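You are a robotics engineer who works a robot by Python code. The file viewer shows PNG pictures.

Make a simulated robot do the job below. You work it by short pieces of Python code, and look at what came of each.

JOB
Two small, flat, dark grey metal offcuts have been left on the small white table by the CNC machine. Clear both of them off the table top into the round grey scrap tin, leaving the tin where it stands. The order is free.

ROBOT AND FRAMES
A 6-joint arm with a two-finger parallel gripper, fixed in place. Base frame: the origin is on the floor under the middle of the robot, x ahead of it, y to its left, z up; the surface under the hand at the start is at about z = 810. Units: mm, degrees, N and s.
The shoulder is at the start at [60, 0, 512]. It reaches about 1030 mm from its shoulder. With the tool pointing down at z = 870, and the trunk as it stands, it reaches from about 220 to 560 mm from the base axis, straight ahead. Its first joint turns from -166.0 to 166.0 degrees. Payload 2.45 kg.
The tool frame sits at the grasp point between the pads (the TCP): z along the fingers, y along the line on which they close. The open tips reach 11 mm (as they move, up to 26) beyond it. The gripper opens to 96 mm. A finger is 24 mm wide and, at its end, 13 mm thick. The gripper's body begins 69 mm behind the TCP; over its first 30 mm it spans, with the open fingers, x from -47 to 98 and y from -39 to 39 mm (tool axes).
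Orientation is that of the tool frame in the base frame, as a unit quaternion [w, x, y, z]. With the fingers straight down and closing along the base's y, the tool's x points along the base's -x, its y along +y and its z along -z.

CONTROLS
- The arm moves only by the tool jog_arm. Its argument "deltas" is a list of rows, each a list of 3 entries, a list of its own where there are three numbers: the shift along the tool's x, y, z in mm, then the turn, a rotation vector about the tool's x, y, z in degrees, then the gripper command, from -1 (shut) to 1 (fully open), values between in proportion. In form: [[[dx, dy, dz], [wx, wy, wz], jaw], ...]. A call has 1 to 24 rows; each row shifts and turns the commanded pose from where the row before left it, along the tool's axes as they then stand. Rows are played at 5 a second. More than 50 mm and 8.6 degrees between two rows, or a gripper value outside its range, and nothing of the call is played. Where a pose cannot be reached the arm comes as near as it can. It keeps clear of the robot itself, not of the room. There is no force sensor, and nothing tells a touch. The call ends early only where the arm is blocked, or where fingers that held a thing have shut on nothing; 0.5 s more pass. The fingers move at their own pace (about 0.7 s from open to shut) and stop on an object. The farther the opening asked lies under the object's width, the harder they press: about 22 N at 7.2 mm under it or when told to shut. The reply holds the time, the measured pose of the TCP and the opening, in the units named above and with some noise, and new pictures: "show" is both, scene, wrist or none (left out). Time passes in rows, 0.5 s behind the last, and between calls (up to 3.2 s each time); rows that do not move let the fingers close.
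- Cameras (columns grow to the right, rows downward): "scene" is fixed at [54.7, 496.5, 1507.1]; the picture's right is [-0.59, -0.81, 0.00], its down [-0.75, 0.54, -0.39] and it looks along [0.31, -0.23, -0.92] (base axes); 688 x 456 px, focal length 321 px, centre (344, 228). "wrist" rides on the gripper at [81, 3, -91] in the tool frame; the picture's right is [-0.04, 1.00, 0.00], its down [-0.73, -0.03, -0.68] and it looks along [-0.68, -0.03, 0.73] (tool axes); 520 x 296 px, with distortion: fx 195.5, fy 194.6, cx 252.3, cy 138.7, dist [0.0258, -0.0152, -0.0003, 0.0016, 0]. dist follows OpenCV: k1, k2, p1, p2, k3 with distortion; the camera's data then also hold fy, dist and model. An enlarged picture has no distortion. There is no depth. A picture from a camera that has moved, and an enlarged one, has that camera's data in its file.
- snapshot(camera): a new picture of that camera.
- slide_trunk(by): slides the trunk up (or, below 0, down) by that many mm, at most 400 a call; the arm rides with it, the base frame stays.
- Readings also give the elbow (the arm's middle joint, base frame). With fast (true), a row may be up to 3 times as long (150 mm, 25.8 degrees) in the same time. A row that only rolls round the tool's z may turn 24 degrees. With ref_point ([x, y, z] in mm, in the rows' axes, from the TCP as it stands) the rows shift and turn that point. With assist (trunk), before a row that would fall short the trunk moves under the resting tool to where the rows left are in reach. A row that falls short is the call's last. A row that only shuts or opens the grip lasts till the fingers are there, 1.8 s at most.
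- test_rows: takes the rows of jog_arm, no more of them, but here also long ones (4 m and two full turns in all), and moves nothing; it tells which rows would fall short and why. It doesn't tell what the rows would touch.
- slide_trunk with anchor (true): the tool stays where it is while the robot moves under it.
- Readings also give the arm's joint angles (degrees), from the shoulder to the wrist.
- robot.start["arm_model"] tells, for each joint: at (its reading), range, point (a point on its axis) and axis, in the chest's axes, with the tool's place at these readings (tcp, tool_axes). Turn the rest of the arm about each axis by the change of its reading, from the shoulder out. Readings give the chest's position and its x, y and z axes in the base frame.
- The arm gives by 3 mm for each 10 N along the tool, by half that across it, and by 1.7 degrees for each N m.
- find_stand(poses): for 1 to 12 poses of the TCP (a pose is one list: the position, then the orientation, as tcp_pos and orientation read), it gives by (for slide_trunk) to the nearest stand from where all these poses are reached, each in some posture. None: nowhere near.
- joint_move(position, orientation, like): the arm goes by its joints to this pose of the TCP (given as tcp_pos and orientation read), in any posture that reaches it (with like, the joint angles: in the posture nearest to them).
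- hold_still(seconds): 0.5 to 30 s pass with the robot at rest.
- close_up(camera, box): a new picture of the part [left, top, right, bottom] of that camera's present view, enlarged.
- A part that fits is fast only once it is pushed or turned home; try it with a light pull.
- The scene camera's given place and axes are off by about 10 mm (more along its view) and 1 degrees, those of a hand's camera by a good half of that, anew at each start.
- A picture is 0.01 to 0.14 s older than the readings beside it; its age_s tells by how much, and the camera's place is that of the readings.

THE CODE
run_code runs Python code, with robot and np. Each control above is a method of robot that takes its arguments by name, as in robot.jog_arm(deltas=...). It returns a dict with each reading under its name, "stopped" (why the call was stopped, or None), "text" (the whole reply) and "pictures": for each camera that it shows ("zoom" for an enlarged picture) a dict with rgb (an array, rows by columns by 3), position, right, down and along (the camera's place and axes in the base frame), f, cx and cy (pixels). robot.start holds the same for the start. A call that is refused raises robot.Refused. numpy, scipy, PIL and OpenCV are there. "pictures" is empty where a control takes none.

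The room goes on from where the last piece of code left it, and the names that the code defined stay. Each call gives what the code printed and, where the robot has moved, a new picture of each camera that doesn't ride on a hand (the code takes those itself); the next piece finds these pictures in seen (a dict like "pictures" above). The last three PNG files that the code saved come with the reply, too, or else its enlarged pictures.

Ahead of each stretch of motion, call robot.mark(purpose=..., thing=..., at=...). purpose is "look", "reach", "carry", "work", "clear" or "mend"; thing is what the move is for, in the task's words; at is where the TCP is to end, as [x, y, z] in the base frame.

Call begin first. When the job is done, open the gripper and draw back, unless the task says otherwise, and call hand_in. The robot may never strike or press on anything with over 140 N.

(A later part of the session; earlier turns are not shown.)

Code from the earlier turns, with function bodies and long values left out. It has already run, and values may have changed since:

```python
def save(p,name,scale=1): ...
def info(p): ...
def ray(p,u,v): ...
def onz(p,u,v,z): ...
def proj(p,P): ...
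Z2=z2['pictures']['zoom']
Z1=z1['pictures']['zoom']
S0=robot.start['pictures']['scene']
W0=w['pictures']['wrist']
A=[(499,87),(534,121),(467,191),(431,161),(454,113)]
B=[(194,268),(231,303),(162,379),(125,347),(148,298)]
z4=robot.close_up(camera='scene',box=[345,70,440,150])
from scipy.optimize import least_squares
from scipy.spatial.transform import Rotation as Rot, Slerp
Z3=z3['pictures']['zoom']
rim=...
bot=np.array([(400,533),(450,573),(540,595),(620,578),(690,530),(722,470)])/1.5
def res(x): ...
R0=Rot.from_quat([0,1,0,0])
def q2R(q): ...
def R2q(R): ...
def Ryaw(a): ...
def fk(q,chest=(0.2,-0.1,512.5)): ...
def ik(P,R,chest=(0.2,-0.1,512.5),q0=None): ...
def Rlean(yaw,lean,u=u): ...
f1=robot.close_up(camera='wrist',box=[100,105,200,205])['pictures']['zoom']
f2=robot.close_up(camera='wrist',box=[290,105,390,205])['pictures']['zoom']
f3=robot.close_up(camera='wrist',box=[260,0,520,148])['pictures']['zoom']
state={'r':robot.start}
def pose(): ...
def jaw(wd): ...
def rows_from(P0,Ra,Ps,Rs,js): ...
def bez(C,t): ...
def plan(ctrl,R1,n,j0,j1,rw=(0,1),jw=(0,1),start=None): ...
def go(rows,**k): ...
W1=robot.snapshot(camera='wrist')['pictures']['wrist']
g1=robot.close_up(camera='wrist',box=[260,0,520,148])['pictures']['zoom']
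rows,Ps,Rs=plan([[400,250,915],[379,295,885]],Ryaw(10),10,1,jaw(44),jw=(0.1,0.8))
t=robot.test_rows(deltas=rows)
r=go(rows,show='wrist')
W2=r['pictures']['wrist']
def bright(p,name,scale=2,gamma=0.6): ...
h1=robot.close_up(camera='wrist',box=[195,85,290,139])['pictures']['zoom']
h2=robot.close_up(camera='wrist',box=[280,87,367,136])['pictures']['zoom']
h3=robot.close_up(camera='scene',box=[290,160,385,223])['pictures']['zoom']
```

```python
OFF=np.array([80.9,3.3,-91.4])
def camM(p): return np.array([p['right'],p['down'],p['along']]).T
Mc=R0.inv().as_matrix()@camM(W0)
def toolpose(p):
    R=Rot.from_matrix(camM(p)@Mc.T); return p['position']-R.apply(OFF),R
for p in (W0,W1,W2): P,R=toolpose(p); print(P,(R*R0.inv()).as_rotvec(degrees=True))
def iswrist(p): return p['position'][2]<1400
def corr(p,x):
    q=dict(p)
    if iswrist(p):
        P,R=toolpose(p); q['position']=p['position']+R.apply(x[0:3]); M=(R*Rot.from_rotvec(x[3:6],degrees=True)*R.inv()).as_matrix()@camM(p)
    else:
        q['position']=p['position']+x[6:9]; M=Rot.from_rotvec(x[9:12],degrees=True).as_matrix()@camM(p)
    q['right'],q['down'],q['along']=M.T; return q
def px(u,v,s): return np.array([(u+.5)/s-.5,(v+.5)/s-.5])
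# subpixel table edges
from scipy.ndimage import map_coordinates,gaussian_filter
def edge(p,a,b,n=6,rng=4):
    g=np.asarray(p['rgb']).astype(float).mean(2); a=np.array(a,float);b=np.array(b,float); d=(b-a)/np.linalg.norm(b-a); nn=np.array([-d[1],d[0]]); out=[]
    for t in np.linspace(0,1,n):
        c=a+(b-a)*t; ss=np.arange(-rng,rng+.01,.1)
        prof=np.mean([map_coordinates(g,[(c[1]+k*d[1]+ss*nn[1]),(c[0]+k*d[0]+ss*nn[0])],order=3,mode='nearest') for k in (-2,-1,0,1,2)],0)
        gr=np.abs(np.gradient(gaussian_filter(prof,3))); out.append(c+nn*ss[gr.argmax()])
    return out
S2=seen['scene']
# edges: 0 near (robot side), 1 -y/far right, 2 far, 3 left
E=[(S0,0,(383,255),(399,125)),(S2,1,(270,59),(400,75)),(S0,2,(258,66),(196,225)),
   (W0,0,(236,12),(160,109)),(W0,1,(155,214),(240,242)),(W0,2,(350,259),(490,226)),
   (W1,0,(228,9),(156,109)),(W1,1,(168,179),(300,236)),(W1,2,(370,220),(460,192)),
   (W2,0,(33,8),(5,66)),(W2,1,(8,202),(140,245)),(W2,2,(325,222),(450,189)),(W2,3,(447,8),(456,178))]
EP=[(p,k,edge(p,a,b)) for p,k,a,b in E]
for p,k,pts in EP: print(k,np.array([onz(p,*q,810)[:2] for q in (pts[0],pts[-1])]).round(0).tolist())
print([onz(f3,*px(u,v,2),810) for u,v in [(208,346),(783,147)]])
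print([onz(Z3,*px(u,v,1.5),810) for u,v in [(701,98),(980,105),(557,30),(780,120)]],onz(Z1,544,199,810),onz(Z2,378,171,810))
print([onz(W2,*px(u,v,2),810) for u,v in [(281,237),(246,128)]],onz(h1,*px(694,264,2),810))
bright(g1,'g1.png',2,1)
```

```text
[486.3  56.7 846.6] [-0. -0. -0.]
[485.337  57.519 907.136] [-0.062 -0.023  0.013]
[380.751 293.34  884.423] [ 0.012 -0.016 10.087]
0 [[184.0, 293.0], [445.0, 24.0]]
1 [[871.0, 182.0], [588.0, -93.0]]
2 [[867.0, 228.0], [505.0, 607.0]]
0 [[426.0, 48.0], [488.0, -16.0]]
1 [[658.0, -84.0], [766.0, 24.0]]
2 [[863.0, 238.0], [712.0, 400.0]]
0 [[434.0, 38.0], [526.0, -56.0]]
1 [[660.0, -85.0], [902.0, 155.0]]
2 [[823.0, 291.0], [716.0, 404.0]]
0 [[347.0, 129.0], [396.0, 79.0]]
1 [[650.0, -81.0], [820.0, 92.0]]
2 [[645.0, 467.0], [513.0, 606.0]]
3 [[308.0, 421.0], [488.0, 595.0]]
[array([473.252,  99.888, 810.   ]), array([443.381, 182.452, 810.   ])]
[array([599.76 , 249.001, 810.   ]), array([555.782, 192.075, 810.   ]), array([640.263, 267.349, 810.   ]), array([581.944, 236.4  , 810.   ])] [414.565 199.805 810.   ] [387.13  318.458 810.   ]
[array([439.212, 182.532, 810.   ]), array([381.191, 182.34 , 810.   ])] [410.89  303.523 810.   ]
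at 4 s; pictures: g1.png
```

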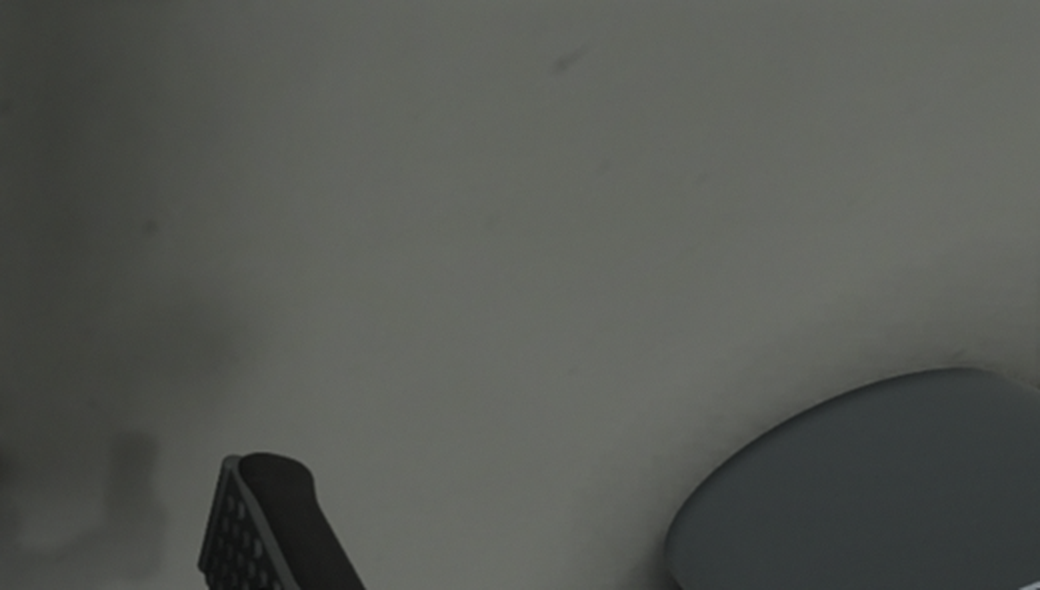

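```python
h4=robot.close_up(camera='wrist',box=[60,90,160,147])['pictures']['zoom']; bright(h4,'h4.png',2,1)
obsA=[(Z2,i,np.array(A[i],float)) for i in range(5)]+[(h1,i,px(*q,2)) for i,q in enumerate([(292,251),(281,129),(578,95),(586,219),(444,272)])]
obsB=[(Z2,i,np.array(B[i],float)) for i in range(5)]+[(h2,i,px(*q,2)) for i,q in enumerate([(349,387),(378,263),(702,218),(671,345),(505,403)])]
botobs=[(h1,0,1,px(287,100,2)),(h1,0,2,px(576,67,2)),(h2,1,1,px(367,232,2)),(h2,1,2,px(686,188,2))]
# finger obs: picture, pose picture, width, sx, sy, pixel
FO=[(f1,W0,96,1,-1,px(587,73,2)),(f1,W0,96,-1,-1,px(656,235,2)),(f2,W0,96,1,1,px(388,52,2)),(f2,W0,96,-1,1,px(347,220,2)),
    (h1,W2,43.9,1,-1,px(134,203,2)),(h1,W2,43.9,-1,-1,px(199,506,2)),(h1,W2,43.9,1,1,px(847,189,2)),(h1,W2,43.9,-1,1,px(832,492,2)),
    (z4['pictures']['zoom'],W0,96,-1,-1,px(555,364,1.5)),(z4['pictures']['zoom'],W0,96,1,-1,px(603,410,1.5)),
    (h3,W2,43.9,-1,-1,px(526,233,1.5)),(h3,W2,43.9,1,-1,px(603,298,1.5))]
SP=[(f3,0,px(208,346,2)),(g1,0,px(151,228,2)),(f3,1,px(781,148,2)),(g1,1,px(562,66,2)),(W2,1,px(281,237,2))]
def unpack(x): return dict(zt=x[12],th=x[13],tip44=x[14],hw=x[15],tip96=x[16],A=x[17:27].reshape(5,2),B=x[27:37].reshape(5,2),ang=x[37],d=x[38:42],sp=x[42:46].reshape(2,2),gap=x[46])
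def resid(x,show=False):
    U=unpack(x); out={}
    out['prior']=np.r_[x[0:3]/6,x[3:6]/.6,x[6:9]/12,x[9:12]/1,(U['tip96']-11)/.7,(U['hw']-11.5)/1,(U['zt']-810)/8,U['gap']/.5]
    sg=lambda p: 1.5 if iswrist(p) else 2.
    out['A']=np.concatenate([(proj(corr(p,x),[*U['A'][i],U['zt']+U['th']])-q)/sg(p) for p,i,q in obsA])
    out['B']=np.concatenate([(proj(corr(p,x),[*U['B'][i],U['zt']+U['th']])-q)/sg(p) for p,i,q in obsB])
    out['bot']=np.concatenate([(proj(corr(p,x),[*U['AB'[k]][i],U['zt']])-q)/1.5 for p,k,i,q in botobs])
    l=[]
    for p,pp,wd,sx,sy,q in FO:
        P,R=toolpose(pp); l.append((proj(corr(p,x),P+R.apply([sx*U['hw'],sy*(wd/2+U['gap']),U['tip96'] if wd>90 else U['tip44']]))-q)/sg(p))
    out['f']=np.concatenate(l)
    out['sp']=np.concatenate([(proj(corr(p,x),[*U['sp'][i],U['zt']])-q)/1.2 for p,i,q in SP])
    l=[]
    for p,k,pts in EP:
        c=corr(p,x); a=np.radians(U['ang']+90*(k%2)); n=np.array([np.cos(a),np.sin(a)])
        for q in pts:
            X=onz(c,*q,U['zt']); X0=X.copy(); X0[:2]-=n*(X[:2]@n-U['d'][k]); t=np.array([-n[1],n[0],0])
            a0=proj(c,X0);a1=proj(c,X0+t); dd=(a1-a0)/np.linalg.norm(a1-a0); l.append((dd[0]*(q-a0)[1]-dd[1]*(q-a0)[0])/.7)
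    out['e']=np.array(l)
    if show:
        for k,v in out.items(): print(k,v.round(1))
    return np.concatenate(list(out.values()))
x0=np.r_[np.zeros(12),810,5,24,11.5,11,np.array([onz(Z2,u,v,815)[:2] for u,v in A+B]).ravel(),45,335,-485,780,90,473,100,443,182,0]
sol=least_squares(resid,x0); X=sol.x; resid(X,True)
sd=np.sqrt(np.diag(np.linalg.inv(sol.jac.T@sol.jac)))
print(X[:17]);print(sd[:17]); U=unpack(X); print(U)
for k in 'AB':
    P=U[k]; print(k,P[:4].mean(0),[np.linalg.norm(P[i]-P[(i+1)%5]).round(1) for i in range(5)], [np.degrees(np.arctan2(*(P[(i+1)%5]-P[i])[[1,0]])).round(1) for i in range(5)])
```

```text
prior [ 0.6  1.3  0.8  0.3 -1.  -0.8  0.2  0.3  0.8 -0.7 -0.6  0.7 -0.1  0.7
 -0.7 -0.1]
A [ 0.4 -0.2 -0.2 -0.6 -0.  -0.2 -0.1 -0.5 -0.1  0.2  0.2  0.1  0.  -0.4
 -0.5 -0.1  0.1 -0.3 -0.1  0. ]
B [ 0.2  0.1 -0.7 -0.4 -0.2  0.  -0.4  0.2 -0.4  0.3  0.   0.2  0.1 -0.1
  0.2  0.2 -0.2 -0.2 -0.3 -0.1]
bot [ 0.1  0.   0.6  0.  -0.2 -0.4 -0.3 -0.3]
f [-0.4 -0.   0.2  0.3  0.  -0.2  0.4 -0.1 -0.5  1.1  0.3 -0.3 -0.3 -0.3
  0.2 -0.2 -1.4 -0.4 -1.3  0.4  0.2  0.2  1.   1.1]
sp [ 0.2 -0.3 -0.3  0.3  0.7 -0.9 -1.7  0.7  1.8  0.8]
e [ 0.6  0.8  0.8  0.8  0.9  0.8  0.4  0.3  0.3  0.1 -0.   0.2  0.9  0.6
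  0.5  0.3  0.1 -0.1  0.8  0.2 -0.   0.1 -0.4 -0.3  0.  -0.1 -0.1  0.2
 -0.1  0.   0.6  0.1 -0.2  0.1 -0.  -0.1 -2.3 -0.8 -0.3 -0.4 -0.3 -0.4
 -0.2 -0.3 -0.1 -0.1  0.   0.2  1.   0.8  0.6  0.7  0.5  0.5  0.3  0.3
  0.3  0.3  0.1  0.2 -0.2  0.  -0.2 -0.1 -0.2 -0.  -0.8 -0.9 -1.1 -1.1
 -1.2 -1.5 -0.4  0.  -0.   0.1  0.2  0.3]
[  3.351   8.014   4.633   0.186  -0.604  -0.484   2.638   3.292   9.714
  -0.651  -0.63    0.652 804.402   4.644  24.873  12.211  10.928]
[0.544 0.228 0.921 0.067 0.098 0.093 2.795 2.915 3.611 0.242 0.22  0.129
 1.067 0.286 0.771 0.124 0.692]
{'zt': np.float64(804.4016264651121), 'th': np.float64(4.64363720522584), 'tip44': np.float64(24.87281688266785), 'hw': np.float64(12.211202857839613), 'tip96': np.float64(10.928142219038136), 'A': array([[410.061, 274.899],
       [397.331, 273.42 ],
       [390.358, 298.396],
       [402.649, 300.862],
       [410.343, 288.687]]), 'B': array([[410.925, 365.086],
       [398.132, 363.071],
       [390.151, 387.652],
       [402.532, 390.518],
       [410.542, 378.954]]), 'ang': np.float64(44.68041173939031), 'd': array([ 340.964, -523.599,  803.321,   91.334]), 'sp': array([[471.636, 108.636],
       [440.469, 191.13 ]]), 'gap': np.float64(-0.030631294297479867)}
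A [400.1   286.895] [np.float64(12.8), np.float64(25.9), np.float64(12.5), np.float64(14.4), np.float64(13.8)] [np.float64(-173.4), np.float64(105.6), np.float64(11.3), np.float64(-57.7), np.float64(-91.2)]
B [400.435 376.581] [np.float64(13.0), np.float64(25.8), np.float64(12.7), np.float64(14.1), np.float64(13.9)] [np.float64(-171.1), np.float64(108.0), np.float64(13.0), np.float64(-55.3), np.float64(-88.4)]
at 4 s; pictures: h4.png
```

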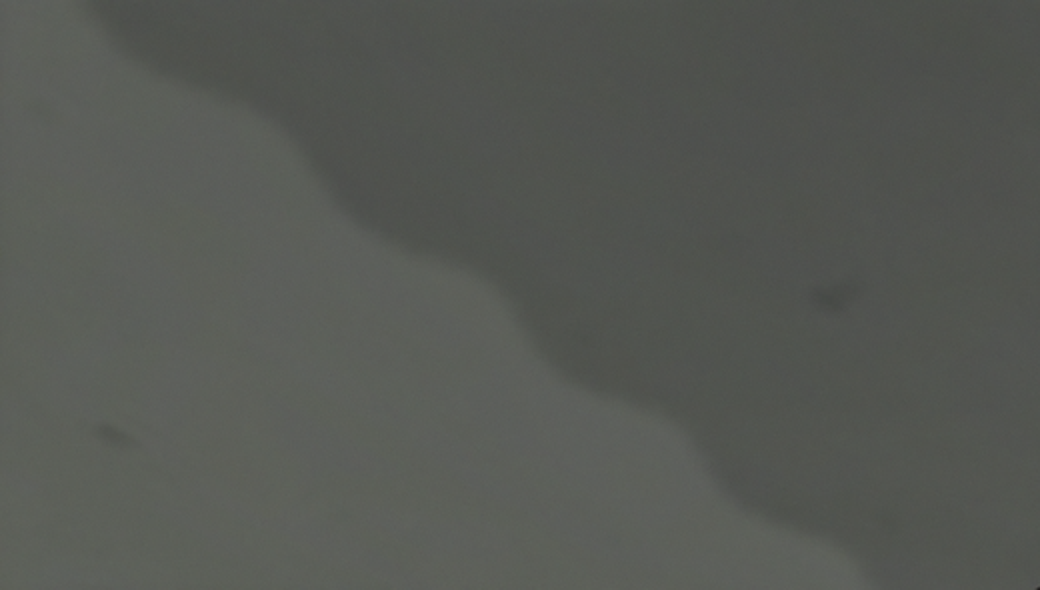

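```python
SP[-1]=(h4,1,px(833,299,2)); SP.append((h4,0,px(112,436,2)))
sol=least_squares(resid,X); X=sol.x; U=unpack(X); print(X[:17]); resid(X,True)
cA=U['A'][:4].mean(0)+[0.8,0.2]; print(cA)
robot.mark(purpose='reach',thing='first metal offcut',at=[float(cA[0]),float(cA[1]),831])
st=toolpose(W2)
rows,Ps,Rs=plan([[*cA,865],[*cA,845]],Ryaw(9),5,jaw(44),jaw(44),start=st)
r=go(rows,show='wrist'); W3=r['pictures']['wrist']; print(toolpose(W3)[0])
k1=robot.close_up(camera='wrist',box=[195,85,290,139])['pictures']['zoom']; bright(k1,'k1.png'); print(toolpose(k1)[0])
k2=robot.close_up(camera='wrist',box=[315,95,402,144])['pictures']['zoom']; bright(k2,'k2.png'); print(toolpose(k2)[0])
k3=robot.close_up(camera='scene',box=[290,160,385,223])['pictures']['zoom']; bright(k3,'k3.png',1.5)
for p,k in ((k1,'A'),(k2,'B')): print([(proj(corr(p,X),[*q,U['zt']+U['th']])*2+.5).round(0) for q in U[k]])
```

```text
[  3.247   7.982   4.718   0.224  -0.602  -0.544   5.332   5.941   5.1
  -0.942  -0.581   0.555 805.45    4.606  24.81   12.192  10.92 ]
prior [ 0.5  1.3  0.8  0.4 -1.  -0.9  0.4  0.5  0.4 -0.9 -0.6  0.6 -0.1  0.7
 -0.6 -0.1]
A [ 0.3 -0.1 -0.3 -0.6 -0.  -0.2 -0.2 -0.5 -0.2  0.2  0.2  0.  -0.  -0.4
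 -0.5 -0.1  0.1 -0.3 -0.2  0. ]
B [ 0.2  0.2 -0.6 -0.3  0.   0.  -0.3  0.2 -0.4  0.3  0.   0.2  0.1 -0.1
  0.3  0.3 -0.2 -0.1 -0.3 -0.1]
bot [ 0.1  0.   0.6  0.  -0.2 -0.3 -0.3 -0.2]
f [-0.5 -0.3  0.1  0.   0.1 -0.1  0.4 -0.  -0.3  0.9  0.3 -0.4 -0.3 -0.1
  0.1 -0.1 -1.4 -0.7 -1.2  0.2  0.1  0.   1.   1. ]
sp [-1.6 -0.9 -1.7 -0.6  1.  -1.5 -2.2  0.   0.2  1.2  1.6 -0.4]
e [ 0.5  0.7  0.7  0.7  0.9  0.8  0.8  0.5  0.4  0.  -0.2 -0.2  1.2  0.9
  0.7  0.3 -0.  -0.4  0.  -0.4 -0.5 -0.2 -0.5 -0.3 -0.  -0.1 -0.   0.3
  0.1  0.2  0.5 -0.1 -0.4 -0.2 -0.4 -0.5 -2.8 -1.1 -0.5 -0.4 -0.2 -0.1
 -0.6 -0.6 -0.3 -0.1  0.1  0.4  1.2  1.   0.8  0.8  0.6  0.5  0.6  0.7
  0.8  0.9  0.8  1.  -0.2  0.1 -0.   0.1  0.   0.3 -0.6 -0.8 -1.  -1.1
 -1.2 -1.6 -0.9 -0.2 -0.   0.4  0.7  1. ]
[400.322 287.088]
t: 5.0
tcp_pos: [400.0, 286.0, 846.5]
orientation: [-0.001, -0.079, 0.997, 0.0]
width: 43.9
joint angles: [-40.1, 3.9, 0.0, 79.6, 0.1, 96.6, 31.1]
elbow: [114.0, 43.8, 982.4]
joints allow a turn about the tool's z of: [140.0, -200.0]
trunk travel left (down, up): [-107.0, 43.0]
chest position: [-0.4, -0.3, 571.3]
chest axes: [[1.0, 0.0, -0.0001], [0.0, 1.0, -0.0002], [0.0001, 0.0002, 1.0]]
[399.659 286.752 846.362]
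[399.659 286.752 846.362]
[399.659 286.752 846.362]
[array([334., 351.]), array([318., 200.]), array([696., 152.]), array([705., 305.]), array([524., 374.])]
[array([244., 408.]), array([295., 256.]), array([718., 195.]), array([657., 350.]), array([438., 423.])]
at 5 s; pictures: scene, k1.png, k2.png, k3.png
```

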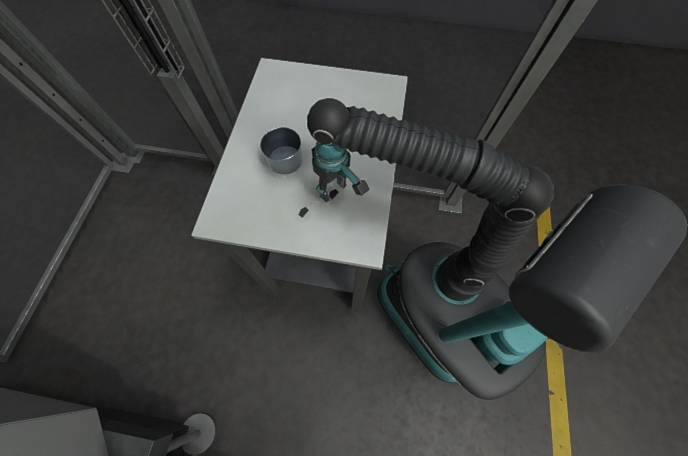

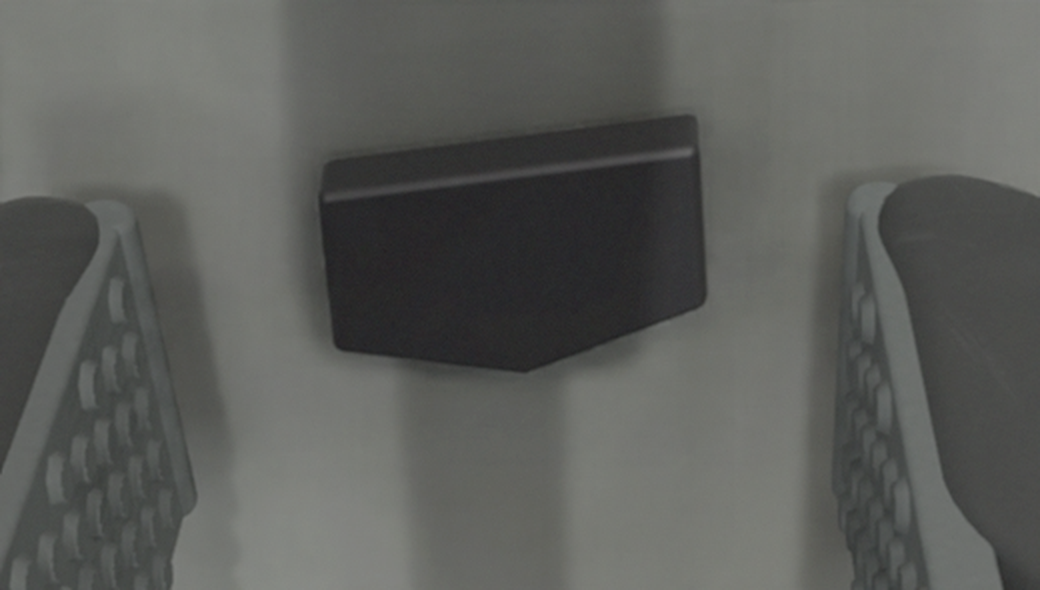

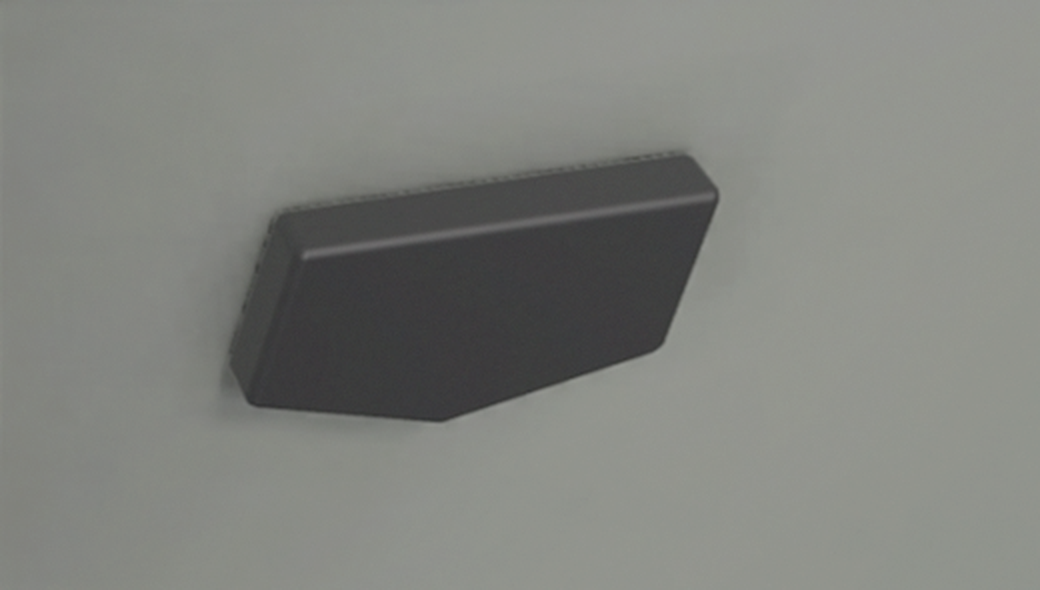

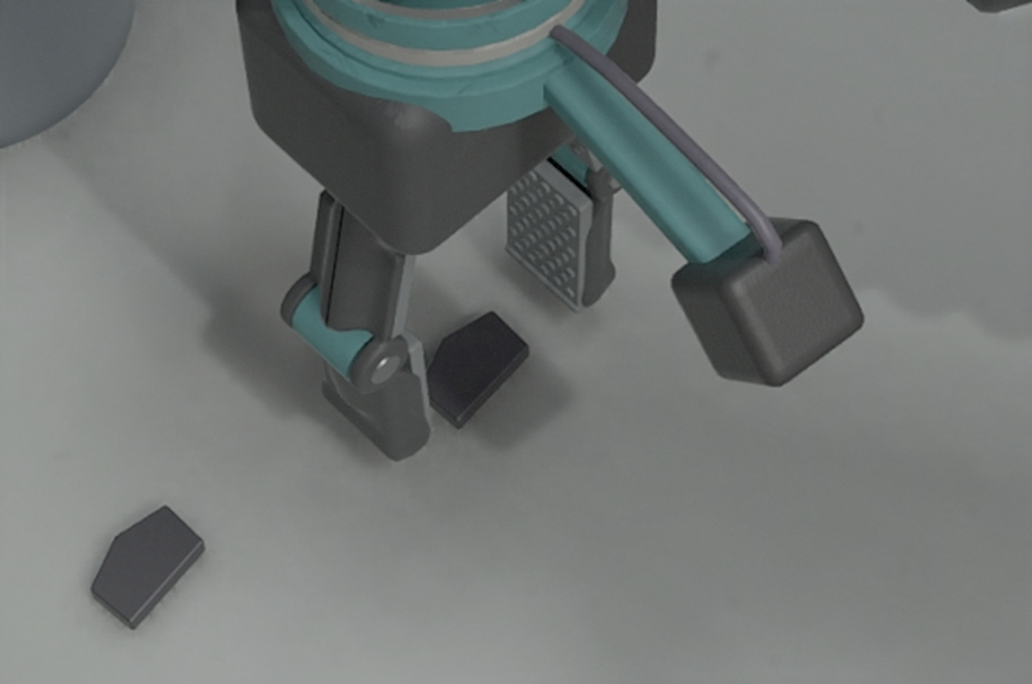

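```python
obsA+=[(k1,i,px(*q,2)) for i,q in enumerate([(335,350),(320,201),(699,151),(707,305),(526,373)])]
obsB+=[(k2,i,px(*q,2)) for i,q in enumerate([(248,406),(300,256),(720,194),(663,348),(440,423)])]
botobs+=[(k1,0,1,px(324,160,2)),(k1,0,2,px(696,113,2)),(k2,1,1,px(279,212,2)),(k2,1,2,px(689,152,2))]
FO+=[(k3,W3,43.9,-1,-1,px(505,250,1.5)),(k3,W3,43.9,1,-1,px(578,311,1.5))]
sol=least_squares(resid,X); X=sol.x; U=unpack(X); print(X[:17]); resid(X,True)
C=np.linalg.inv(sol.jac.T@sol.jac); print('sd clearance',np.sqrt(C[12,12]+C[14,14]+2*C[12,14]))
print(U['A'][:4].mean(0),U['B'][:4].mean(0),'tip clearance now',toolpose(W3)[0][2]-U['tip44']-U['zt'])
c3=corr(Z3,X);cw2=corr(W2,X);cg=corr(g1,X);cw1=corr(W1,X)
def res(x):
    cx,cy,r,h=x; f=lambda c,q,z: np.linalg.norm(onz(c,*q,z)[:2]-[cx,cy])-r
    return [f(c3,q,U['zt']+h) for q in rim]+[f(c3,q,U['zt']) for q in bot]+[f(cg,px(*q,2),U['zt']) for q in [(664,545),(700,480),(800,414),(900,376),(960,367)]]+[f(cw2,px(*q,2),U['zt']) for q in [(470,355),(512,347),(550,356)]]+[f(cw2,px(*q,2),U['zt']+h) for q in [(435,470),(470,447),(510,443),(550,447)]]+[f(cw1,px(*q,2),U['zt']+h) for q in [(943,372),(985,325),(1035,297),(990,395)]]
s=least_squares(res,[555,330,48,70]); print(s.x,s.fun.round(1)); TINX=s.x
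# finger knuckle width at 44 mm opening
P,R=toolpose(W2)
for q in [(303,316),(642,308)]:
    o,d=ray(cw2,*px(*q,2)); o=R.inv().apply(o-P); d=R.inv().apply(d); print(o+d*(12-o[0])/d[0])
```

```text
[  3.258   7.9     4.465   0.197  -0.539  -0.576   6.004   6.223   5.3
  -0.969  -0.511   0.558 805.62    4.751  24.813  12.184  10.902]
prior [ 0.5  1.3  0.7  0.3 -0.9 -1.   0.5  0.5  0.4 -1.  -0.5  0.6 -0.1  0.7
 -0.5 -0.1]
A [ 0.3 -0.2 -0.3 -0.7 -0.1 -0.3 -0.2 -0.6 -0.3  0.2  0.3 -0.1  0.  -0.3
 -0.2 -0.2  0.4 -0.2  0.2 -0.  -0.1  0.1 -0.6 -0.5 -0.5  0.  -0.2 -0.1
 -0.3 -0. ]
B [ 0.3  0.2 -0.7 -0.3 -0.  -0.  -0.3  0.4 -0.3  0.2  0.5 -0.1  0.9 -0.1
  0.7  0.2  0.6 -0.4 -0.1 -0.1 -0.4  0.2 -0.3 -0.1  0.1  0.2 -0.7  0.2
 -0.1 -0. ]
bot [ 0.2 -0.2  0.9 -0.3  0.5 -0.6 -0.  -0.6  0.5  0.6 -0.   0.2 -1.   0.2
 -0.7 -0.1]
f [-0.4 -0.3  0.1 -0.  -0.  -0.1  0.3 -0.1 -0.3  1.   0.1 -0.4 -0.2  0.
  0.1 -0.1 -1.4 -0.8 -1.3  0.   0.  -0.2  0.9  0.8  0.2 -0.1  0.5  1.5]
sp [-1.3 -0.9 -1.6 -0.5  1.  -1.6 -2.2  0.1  0.2  1.3  1.4 -0.2]
e [ 0.5  0.6  0.7  0.7  0.8  0.7  0.8  0.5  0.4 -0.  -0.3 -0.3  1.2  0.9
  0.7  0.3  0.  -0.3 -0.  -0.5 -0.5 -0.2 -0.5 -0.2 -0.1 -0.1 -0.1  0.3
  0.1  0.2  0.4 -0.2 -0.5 -0.3 -0.4 -0.5 -2.9 -1.2 -0.6 -0.5 -0.2 -0.1
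 -0.8 -0.8 -0.4 -0.2  0.1  0.4  1.2  1.   0.8  0.8  0.6  0.6  0.6  0.7
  0.8  1.   0.9  1.1 -0.1  0.3  0.2  0.3  0.3  0.5 -0.6 -0.8 -1.  -1.1
 -1.2 -1.6 -1.  -0.3 -0.   0.4  0.7  1. ]
sd clearance 0.753843646719711
[399.206 286.962] [399.336 376.035] tip clearance now 15.928827513062288
[561.459 332.721  48.196  68.501] [ 0.1 -0.2 -0.7  0.   0.5  0.8  1.1  2.3  3.   3.3  3.   3.3  3.   2.4
  1.9  0.5 -4.7 -3.2 -1.  -0.3  0.1 -0.7 -4.9 -3.1 -3.7 -2.3 -1.3 -0.8
 -1.8 -3.1  1.7  1.7  0.6  0.5 -1.6 -1.3 -0.4  5.2]
[ 12.    -41.515 -22.66 ]
[ 12.     42.195 -21.947]
at 5 s; pictures: none, as the robot has not moved
```

```python
ZG=U['zt']+U['tip44']+1.5
st=toolpose(W3)
rows,Ps,Rs=plan([[400,287,ZG]],Ryaw(9),3,jaw(44),jaw(44),start=st)
r=go(rows,show='wrist'); W4=r['pictures']['wrist']; cl=toolpose(W4)[0][2]-U['tip44']-U['zt']; print(toolpose(W4)[0],'clear',cl)
if 0<cl<2.8:
    r=go([[[0,0,0],[0,0,0],-1]],show='wrist'); W5=r['pictures']['wrist']; print(toolpose(W5)[0])
m1=robot.close_up(camera='wrist',box=[195,85,290,139])['pictures']['zoom']; bright(m1,'m1.png')
m3=robot.close_up(camera='scene',box=[290,160,385,223])['pictures']['zoom']; bright(m3,'m3.png',1.5)
```

```text
t: 5.8
tcp_pos: [400.6, 287.1, 835.2]
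orientation: [0.001, -0.078, 0.997, 0.001]
width: 43.9
joint angles: [-40.2, 3.5, 0.0, 81.8, 0.0, 94.6, 31.2]
elbow: [111.4, 42.6, 986.9]
joints allow a turn about the tool's z of: [140.0, -200.0]
trunk travel left (down, up): [-107.0, 43.0]
chest position: [-0.5, -0.4, 571.5]
chest axes: [[1.0, 0.0, 0.0002], [0.0, 1.0, 0.0], [-0.0002, 0.0, 1.0]]
[398.978 285.939 834.464] clear 4.030216604481893
at 6 s; pictures: scene, m1.png, m3.png
```

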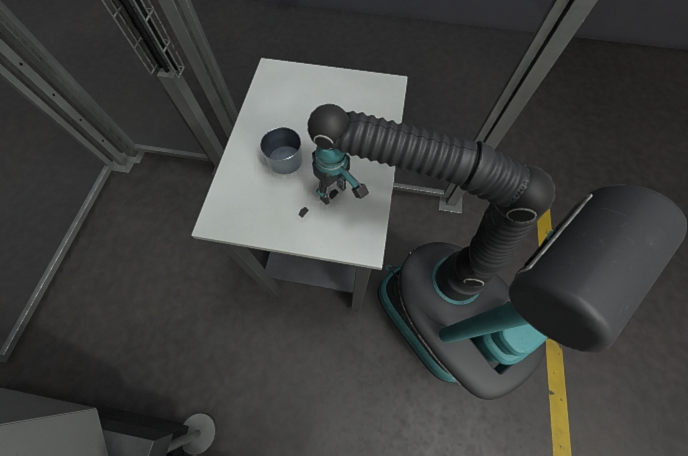

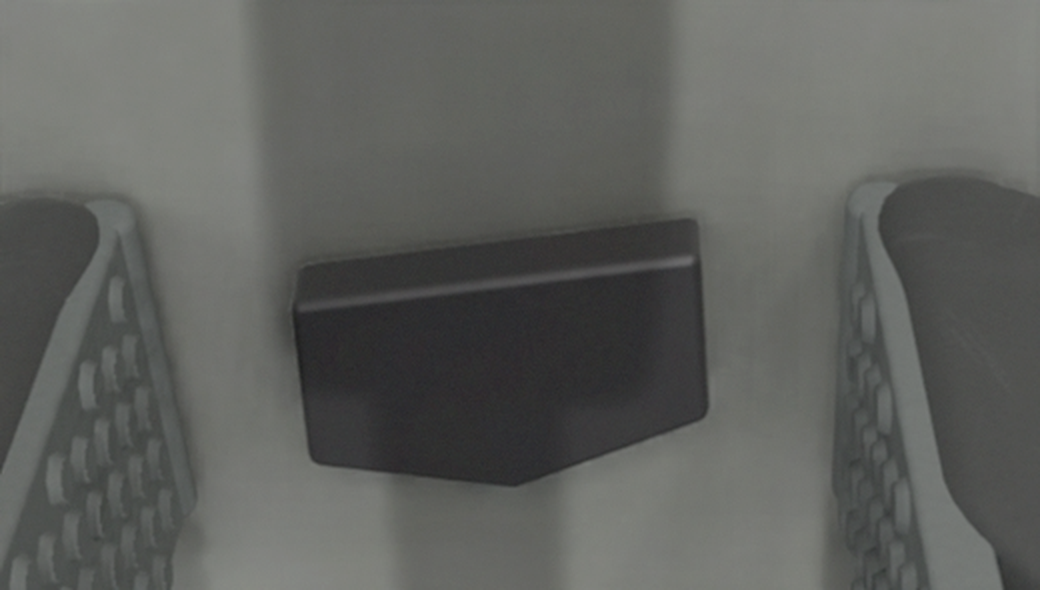

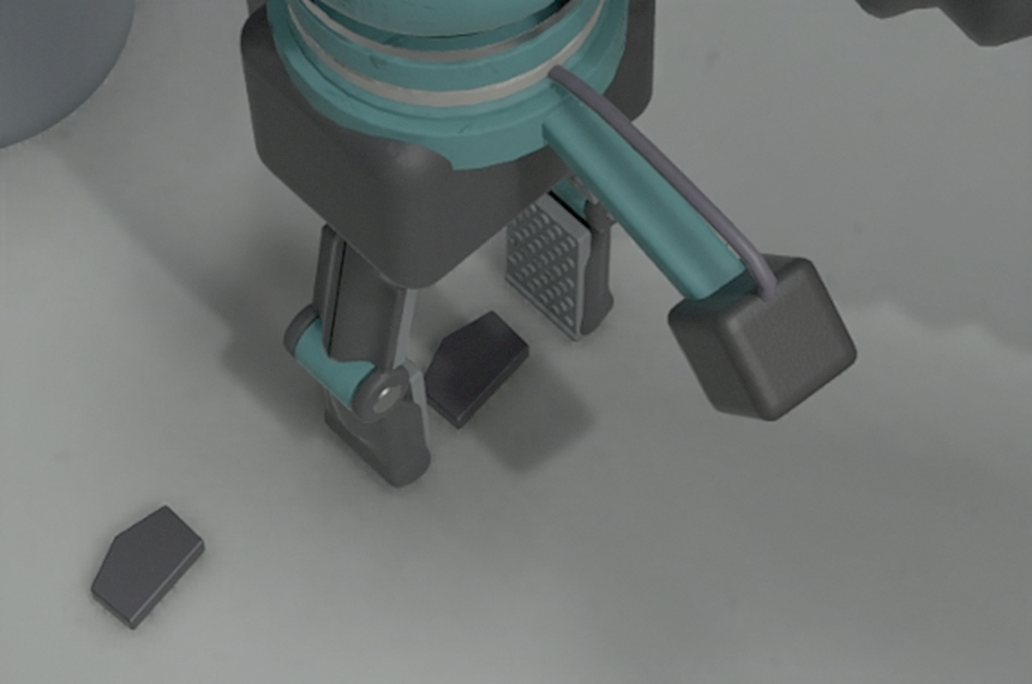

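```python
def relfit(p,k,top,botm=None):
    c=corr(p,X); P3=[np.array([*q,U['zt']+U['th']]) for q in U[k]]; Q=[px(*q,2) for q in top]
    if botm: P3+=[np.array([*U[k][i],U['zt']]) for i in (1,2)]; Q+=[px(*q,2) for q in botm]
    s=least_squares(lambda d: np.concatenate([proj(c,P-d)-q for P,q in zip(P3,Q)]),np.zeros(3))
    return toolpose(p)[0]+s.x,s.x,np.abs(s.fun).max()
print(relfit(m1,'A',[(310,463),(292,310),(699,259),(710,416),(516,487)],[(298,266),(697,217)]))
print(relfit(k1,'A',[(335,350),(320,201),(699,151),(707,305),(526,373)],[(324,160),(696,113)]))
print(relfit(h1,'A',[(292,251),(281,129),(578,95),(586,219),(444,272)],[(287,100),(576,67)]))
print(fk(r['joint angles'],r['chest position'])[0], fk([-40.1, 3.9, 0.0, 79.6, 0.1, 96.6, 31.1],[-.4,-.3,571.3])[0])
for i in range(3):
    s_=robot.snapshot(camera='wrist'); print(s_['text'],toolpose(s_['pictures']['wrist'])[0])
c=corr(m3,X); P,R=toolpose(W4)
print([proj(c,P+R.apply([sx*U['hw'],-22,U['tip44']]))*1.5+.25 for sx in (-1,1)])
n1=robot.close_up(camera='wrist',box=[180,95,240,135])['pictures']['zoom']; bright(n1,'n1.png')
```

```text
(array([400.165, 286.968, 832.962]), array([ 1.186,  1.029, -1.501]), np.float64(0.8715529982667078))
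(array([399.805, 286.722, 846.166]), array([ 0.146, -0.03 , -0.196]), np.float64(0.9109219596265632))
(array([380.497, 293.408, 884.722]), array([-0.254,  0.067,  0.299]), np.float64(0.7965783129399711))
[399.513 286.824 834.234] [399.616 286.414 845.452]
taken [398.978 285.939 834.464]
taken [398.978 285.939 834.464]
taken [398.978 285.939 834.464]
[array([510.727, 276.424]), array([583.57 , 341.773])]
at 6 s; pictures: n1.png
```

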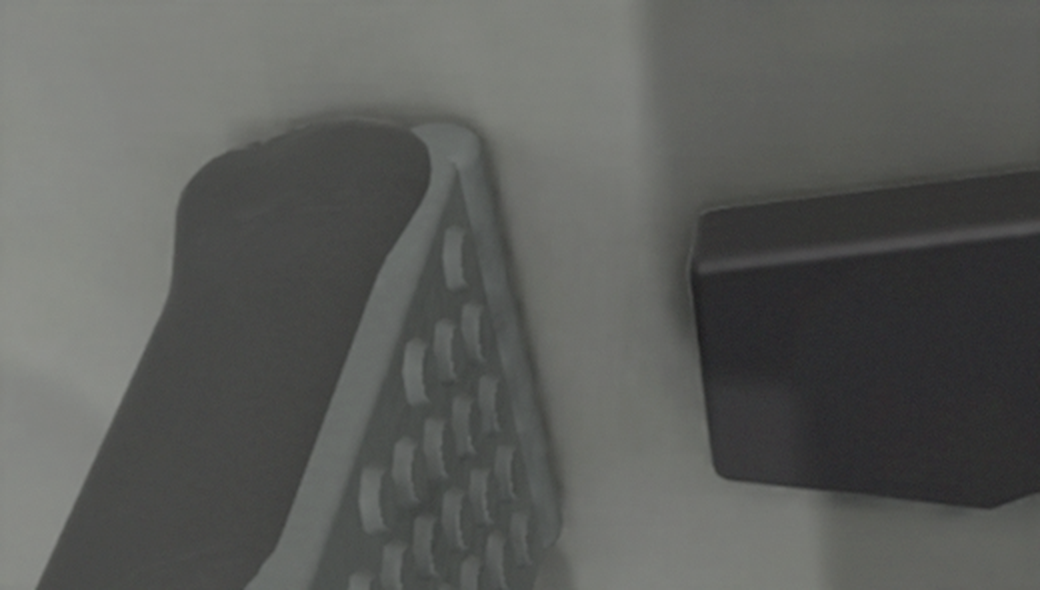

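```python
r=go([[[0,0,0],[0,0,0],-1]],show='wrist'); W5=r['pictures']['wrist']; print(toolpose(W5)[0])
m1=robot.close_up(camera='wrist',box=[195,85,290,139])['pictures']['zoom']; bright(m1,'m1.png')
m3=robot.close_up(camera='scene',box=[290,160,385,223])['pictures']['zoom']; bright(m3,'m3.png',1.5)
TIN=np.array([561.,333]); u=TIN-[60,0]; u/=np.linalg.norm(u)
ch=r['chest position']
for lean in (15,20):
    RL=Rlean(9,lean,u); tip=np.array([*(TIN-u*3),858.]); PD=tip-RL.apply([0,0,24])
    rows,Ps,Rs=plan([[400,287,935],[440,300,950],[*(PD[:2]-u*18),975],PD],RL,14,-1,-1,rw=(0.08,0.75),start=(np.array([400.1,287,833]),Ryaw(9)))
    print(lean,PD,robot.test_rows(deltas=rows)['text'])
    for P,R in zip(Ps,Rs):
        t=P+R.apply([0,0,26]); print(t.round(0),np.linalg.norm(t[:2]-TIN).round(0),ik(P,R,ch)[0].round(0))
```

```text
t: 7.6
tcp_pos: [399.4, 287.8, 836.8]
orientation: [0.001, -0.079, 0.997, 0.0]
width: 26.4
joint angles: [-40.2, 3.5, 0.0, 81.6, 0.0, 94.9, 31.1]
elbow: [111.4, 42.6, 986.9]
joints allow a turn about the tool's z of: [140.0, -200.0]
trunk travel left (down, up): [-107.0, 43.0]
chest position: [-0.4, -0.3, 571.1]
chest axes: [[1.0, 0.0, 0.0], [0.0, 1.0, -0.0002], [0.0, 0.0002, 1.0]]
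stopped in row 1: the held thing left the tool; the commanded pose is now the measured one
[400.157 286.98  834.527]
15 [553.328 327.901 881.182] every row is in reach
[400. 287. 815.] 167.0 [-40.   4.   0.  80.   0.  96.  31.]
[401. 287. 828.] 167.0 [-40.   4.   0.  78.   0.  98.  31.]
[403. 288. 845.] 164.0 [-40.   5.   0.  75.  -0.  99.  31.]
[409. 290. 865.] 158.0 [-40.   5.   0.  71.  -0. 101.  31.]
[420. 293. 885.] 147.0 [-39.   7.   0.  66.  -1. 102.  30.]
[438. 298. 903.] 128.0 [-39.   9.   0.  60.  -1. 104.  29.]
[461. 304. 915.] 104.0 [-37.  12.   0.  54.  -1. 104.  28.]
[487. 311. 919.] 78.0 [-36.  15.   0.  50.  -1. 104.  27.]
[512. 317. 916.] 52.0 [-35.  18.   0.  47.  -0. 102.  26.]
[532. 322. 906.] 31.0 [-34.  19.   0.  47.  -0.  99.  25.]
[546. 326. 891.] 16.0 [-34.  20.   0.  47.  -0.  97.  25.]
[554. 329. 876.] 8.0 [-34.  20.   0.  50.  -0.  95.  25.]
[557. 331. 864.] 4.0 [-34.  20.   0.  52.  -0.  93.  25.]
[559. 332. 856.] 2.0 [-34.  20.   0.  54.  -0.  91.  25.]
20 [551.665 326.796 880.553] every row is in reach
[400. 287. 815.] 167.0 [-40.   4.   0.  80.   0.  96.  31.]
[401. 287. 827.] 167.0 [-40.   4.   0.  78.   0.  98.  31.]
[403. 288. 844.] 164.0 [-40.   4.   0.  75.  -0.  99.  31.]
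[409. 290. 864.] 158.0 [-40.   5.   0.  72.  -0.  99.  31.]
[420. 294. 885.] 146.0 [-40.   6.   0.  68.  -1. 100.  30.]
[438. 298. 903.] 128.0 [-39.   7.   0.  63.  -1. 100.  29.]
[462. 305. 915.] 103.0 [-38.  10.   0.  58.  -1. 100.  28.]
[487. 311. 919.] 77.0 [-36.  12.   0.  55.  -1.  98.  27.]
[512. 317. 916.] 51.0 [-35.  14.   0.  54.  -1.  94.  26.]
[533. 323. 906.] 30.0 [-34.  15.   0.  54.  -0.  91.  25.]
[546. 327. 891.] 16.0 [-34.  16.   0.  55.  -0.  89.  25.]
[554. 329. 876.] 8.0 [-34.  16.   0.  57.  -0.  87.  25.]
[558. 331. 864.] 4.0 [-34.  16.   0.  60.  -0.  85.  25.]
[559. 332. 856.] 2.0 [-34.  16.   0.  61.  -0.  83.  25.]
at 8 s; pictures: scene, m1.png, m3.png
```

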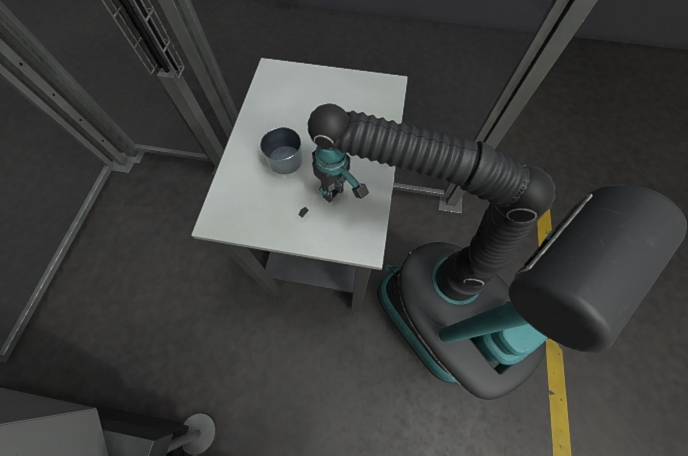

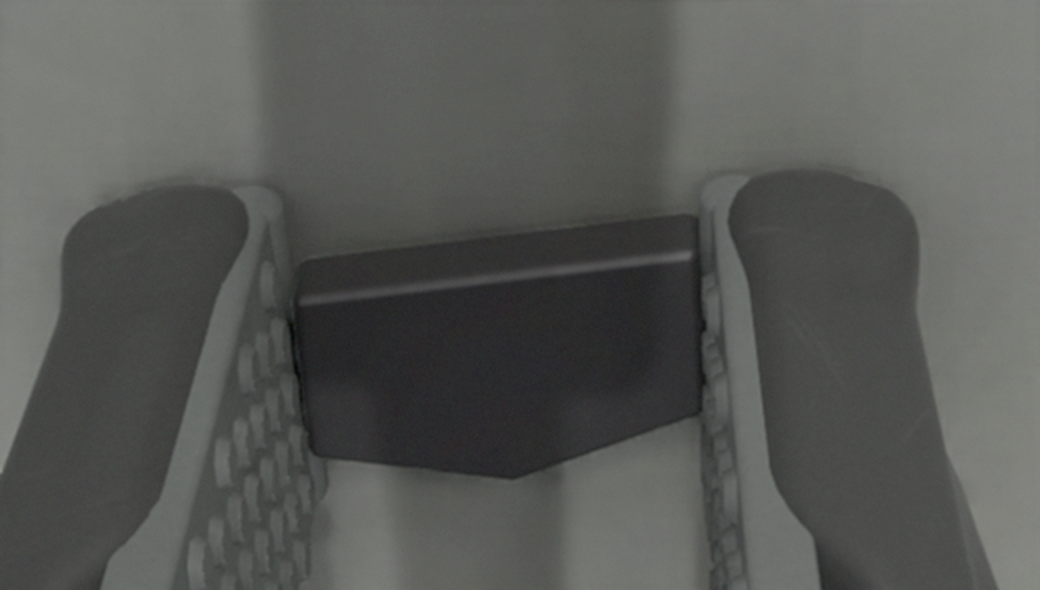

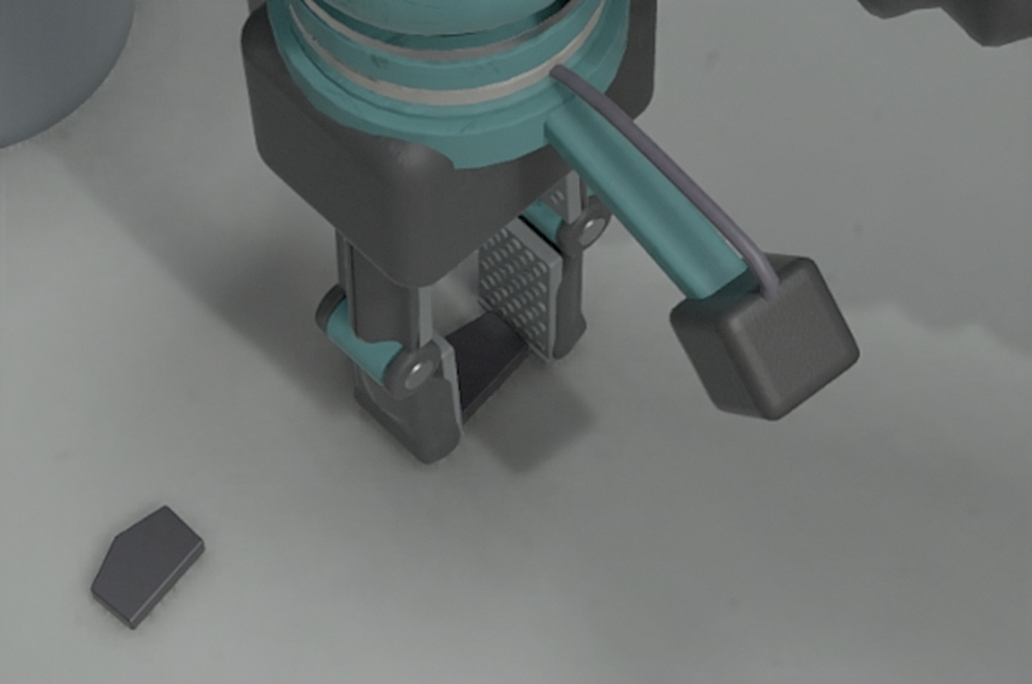

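```python
r=go([[[0,0,0],[0,0,0],-1]],show='wrist'); W6=r['pictures']['wrist']; print(toolpose(W6)[0])
m2=robot.close_up(camera='wrist',box=[195,85,290,139])['pictures']['zoom']; bright(m2,'m2.png')
```

```text
t: 7.9
tcp_pos: [399.4, 287.8, 836.8]
orientation: [0.001, -0.079, 0.997, 0.0]
width: 26.4
joint angles: [-40.2, 3.4, 0.0, 81.6, 0.0, 94.9, 31.2]
elbow: [111.4, 42.6, 986.9]
joints allow a turn about the tool's z of: [140.0, -200.0]
trunk travel left (down, up): [-107.0, 43.0]
chest position: [-0.4, -0.3, 571.3]
chest axes: [[1.0, 0.0, 0.0], [0.0, 1.0, -0.0002], [0.0, 0.0002, 1.0]]
[400.152 286.964 834.521]
at 8 s; pictures: scene, m2.png
```

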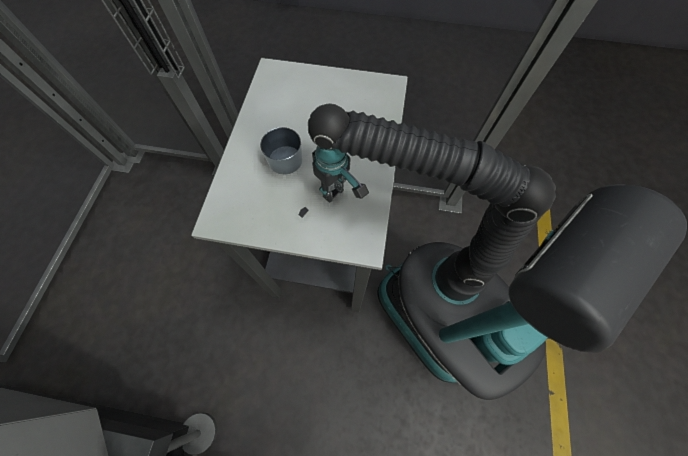

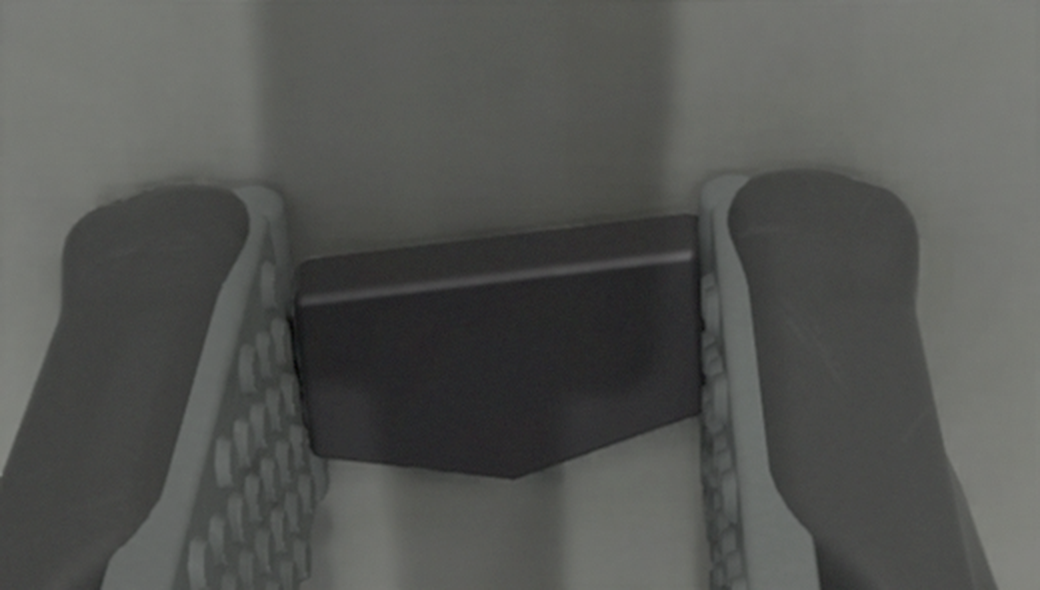

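```python
RL=Rlean(9,15,u); PD=np.array([*(TIN-u*3),855.])-RL.apply([0,0,26])
robot.mark(purpose='carry',thing='first metal offcut',at=[float(a) for a in PD])
r=go([[[0,0,-5],[0,0,0],-1],[[0,0,-12],[0,0,0],-1]],show='wrist'); W7=r['pictures']['wrist']; print(toolpose(W7)[0])
m2=robot.close_up(camera='wrist',box=[195,85,290,139])['pictures']['zoom']; bright(m2,'m2.png')
```

```text
t: 8.7
tcp_pos: [398.5, 286.8, 852.0]
orientation: [0.001, -0.079, 0.997, 0.0]
width: 26.4
joint angles: [-40.3, 3.9, 0.0, 78.6, 0.0, 97.4, 31.2]
elbow: [113.0, 42.8, 983.4]
joints allow a turn about the tool's z of: [140.0, -200.0]
trunk travel left (down, up): [-107.0, 43.0]
chest position: [-0.4, -0.3, 571.3]
chest axes: [[1.0, 0.0, 0.0], [0.0, 1.0, -0.0002], [0.0, 0.0002, 1.0]]
[399.667 287.129 852.275]
at 9 s; pictures: scene, m2.png
```

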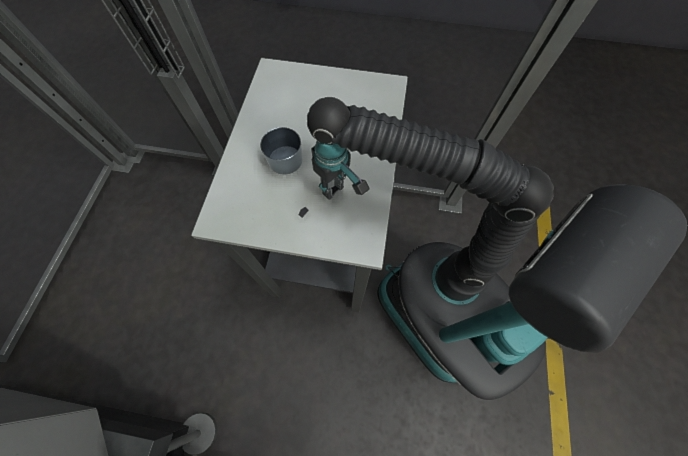

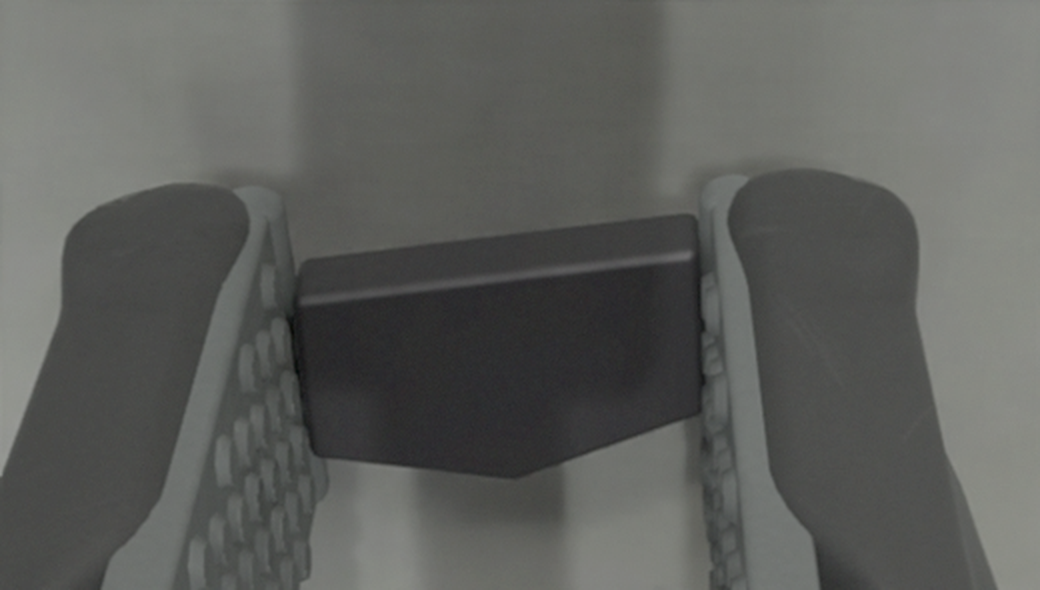

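```python
def res(x):
    cx,cy,r,h,rb=x; f=lambda c,q,z,r: np.linalg.norm(onz(c,*q,z)[:2]-[cx,cy])-r; zt=U['zt']
    return [f(c3,q,zt+h,r) for q in rim]+[f(c3,q,zt+2,rb) for q in bot]+[f(cg,px(*q,2),zt+2,rb) for q in [(664,545),(700,480),(800,414),(900,376),(960,367)]]+[f(cw2,px(*q,2),zt+2,rb) for q in [(470,355),(512,347),(550,356)]]+[f(cw2,px(*q,2),zt+h,r) for q in [(435,470),(470,447),(510,443),(550,447)]]
s=least_squares(res,[555,330,48,70,46]); print(s.x,s.fun.round(1))
assert np.linalg.norm(s.x[:2]-TIN)<5
TIN=s.x[:2].copy(); RIM=U['zt']+s.x[3]
PD=np.array([*(TIN+u*3),846.])-RL.apply([0,0,26])
robot.mark(purpose='carry',thing='first metal offcut',at=[float(a) for a in PD])
rows,Ps,Rs=plan([[402,288,930],[470,305,945],[*(PD[:2]-u*18),975],PD],RL,13,-1,-1,rw=(0.03,0.7),start=toolpose(W7))
for P,R in zip(Ps,Rs):
    t=P+R.apply([0,0,26]); d=np.linalg.norm(t[:2]-TIN); print(t.round(0),d.round(0)); assert not(18<d<85 and t[2]<RIM+12)
t=robot.test_rows(deltas=rows)['text']; print(t); assert 'every row' in t
r=go(rows,show='wrist'); W8=r['pictures']['wrist']; print(toolpose(W8)[0]); bright(W8,'w8.png')
m3=robot.close_up(camera='scene',box=[235,105,340,185])['pictures']['zoom']; bright(m3,'m3.png',1.5)
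```

```text
[558.443 332.267  49.521  69.99   45.566] [ 0.4  0.3 -0.1  0.3  0.1 -0.3 -0.9 -0.5 -0.2 -0.1 -0.4  0.2  0.4  0.5
  0.8  0.1 -1.4 -0.7  0.6  0.7  0.8  0.  -0.   1.1 -0.8 -0.8 -0.6  1.5
  0.5 -0.8 -0.1  0.6 -0.4 -0.6]
[400. 287. 834.] 164.0
[403. 288. 848.] 162.0
[410. 290. 865.] 154.0
[423. 294. 883.] 141.0
[442. 299. 898.] 121.0
[465. 305. 910.] 97.0
[491. 312. 915.] 70.0
[517. 319. 913.] 44.0
[538. 325. 901.] 22.0
[550. 329. 884.] 9.0
[557. 332. 867.] 2.0
[560. 333. 854.] 1.0
[561. 334. 846.] 3.0
every row is in reach
t: 11.8
tcp_pos: [554.5, 329.2, 872.5]
orientation: [0.116, -0.079, 0.988, 0.064]
width: 26.4
joint angles: [-33.6, 19.2, 0.0, 56.3, -0.1, 89.4, 24.5]
elbow: [203.2, 100.2, 949.9]
joints allow a turn about the tool's z of: [140.0, -190.0]
trunk travel left (down, up): [-107.0, 43.0]
chest position: [-0.4, -0.3, 571.3]
chest axes: [[1.0, 0.0, -0.0001], [0.0, 1.0, -0.0002], [0.0001, 0.0002, 1.0]]
[554.86  328.24  872.385]
at 12 s; pictures: scene, w8.png, m3.png
```

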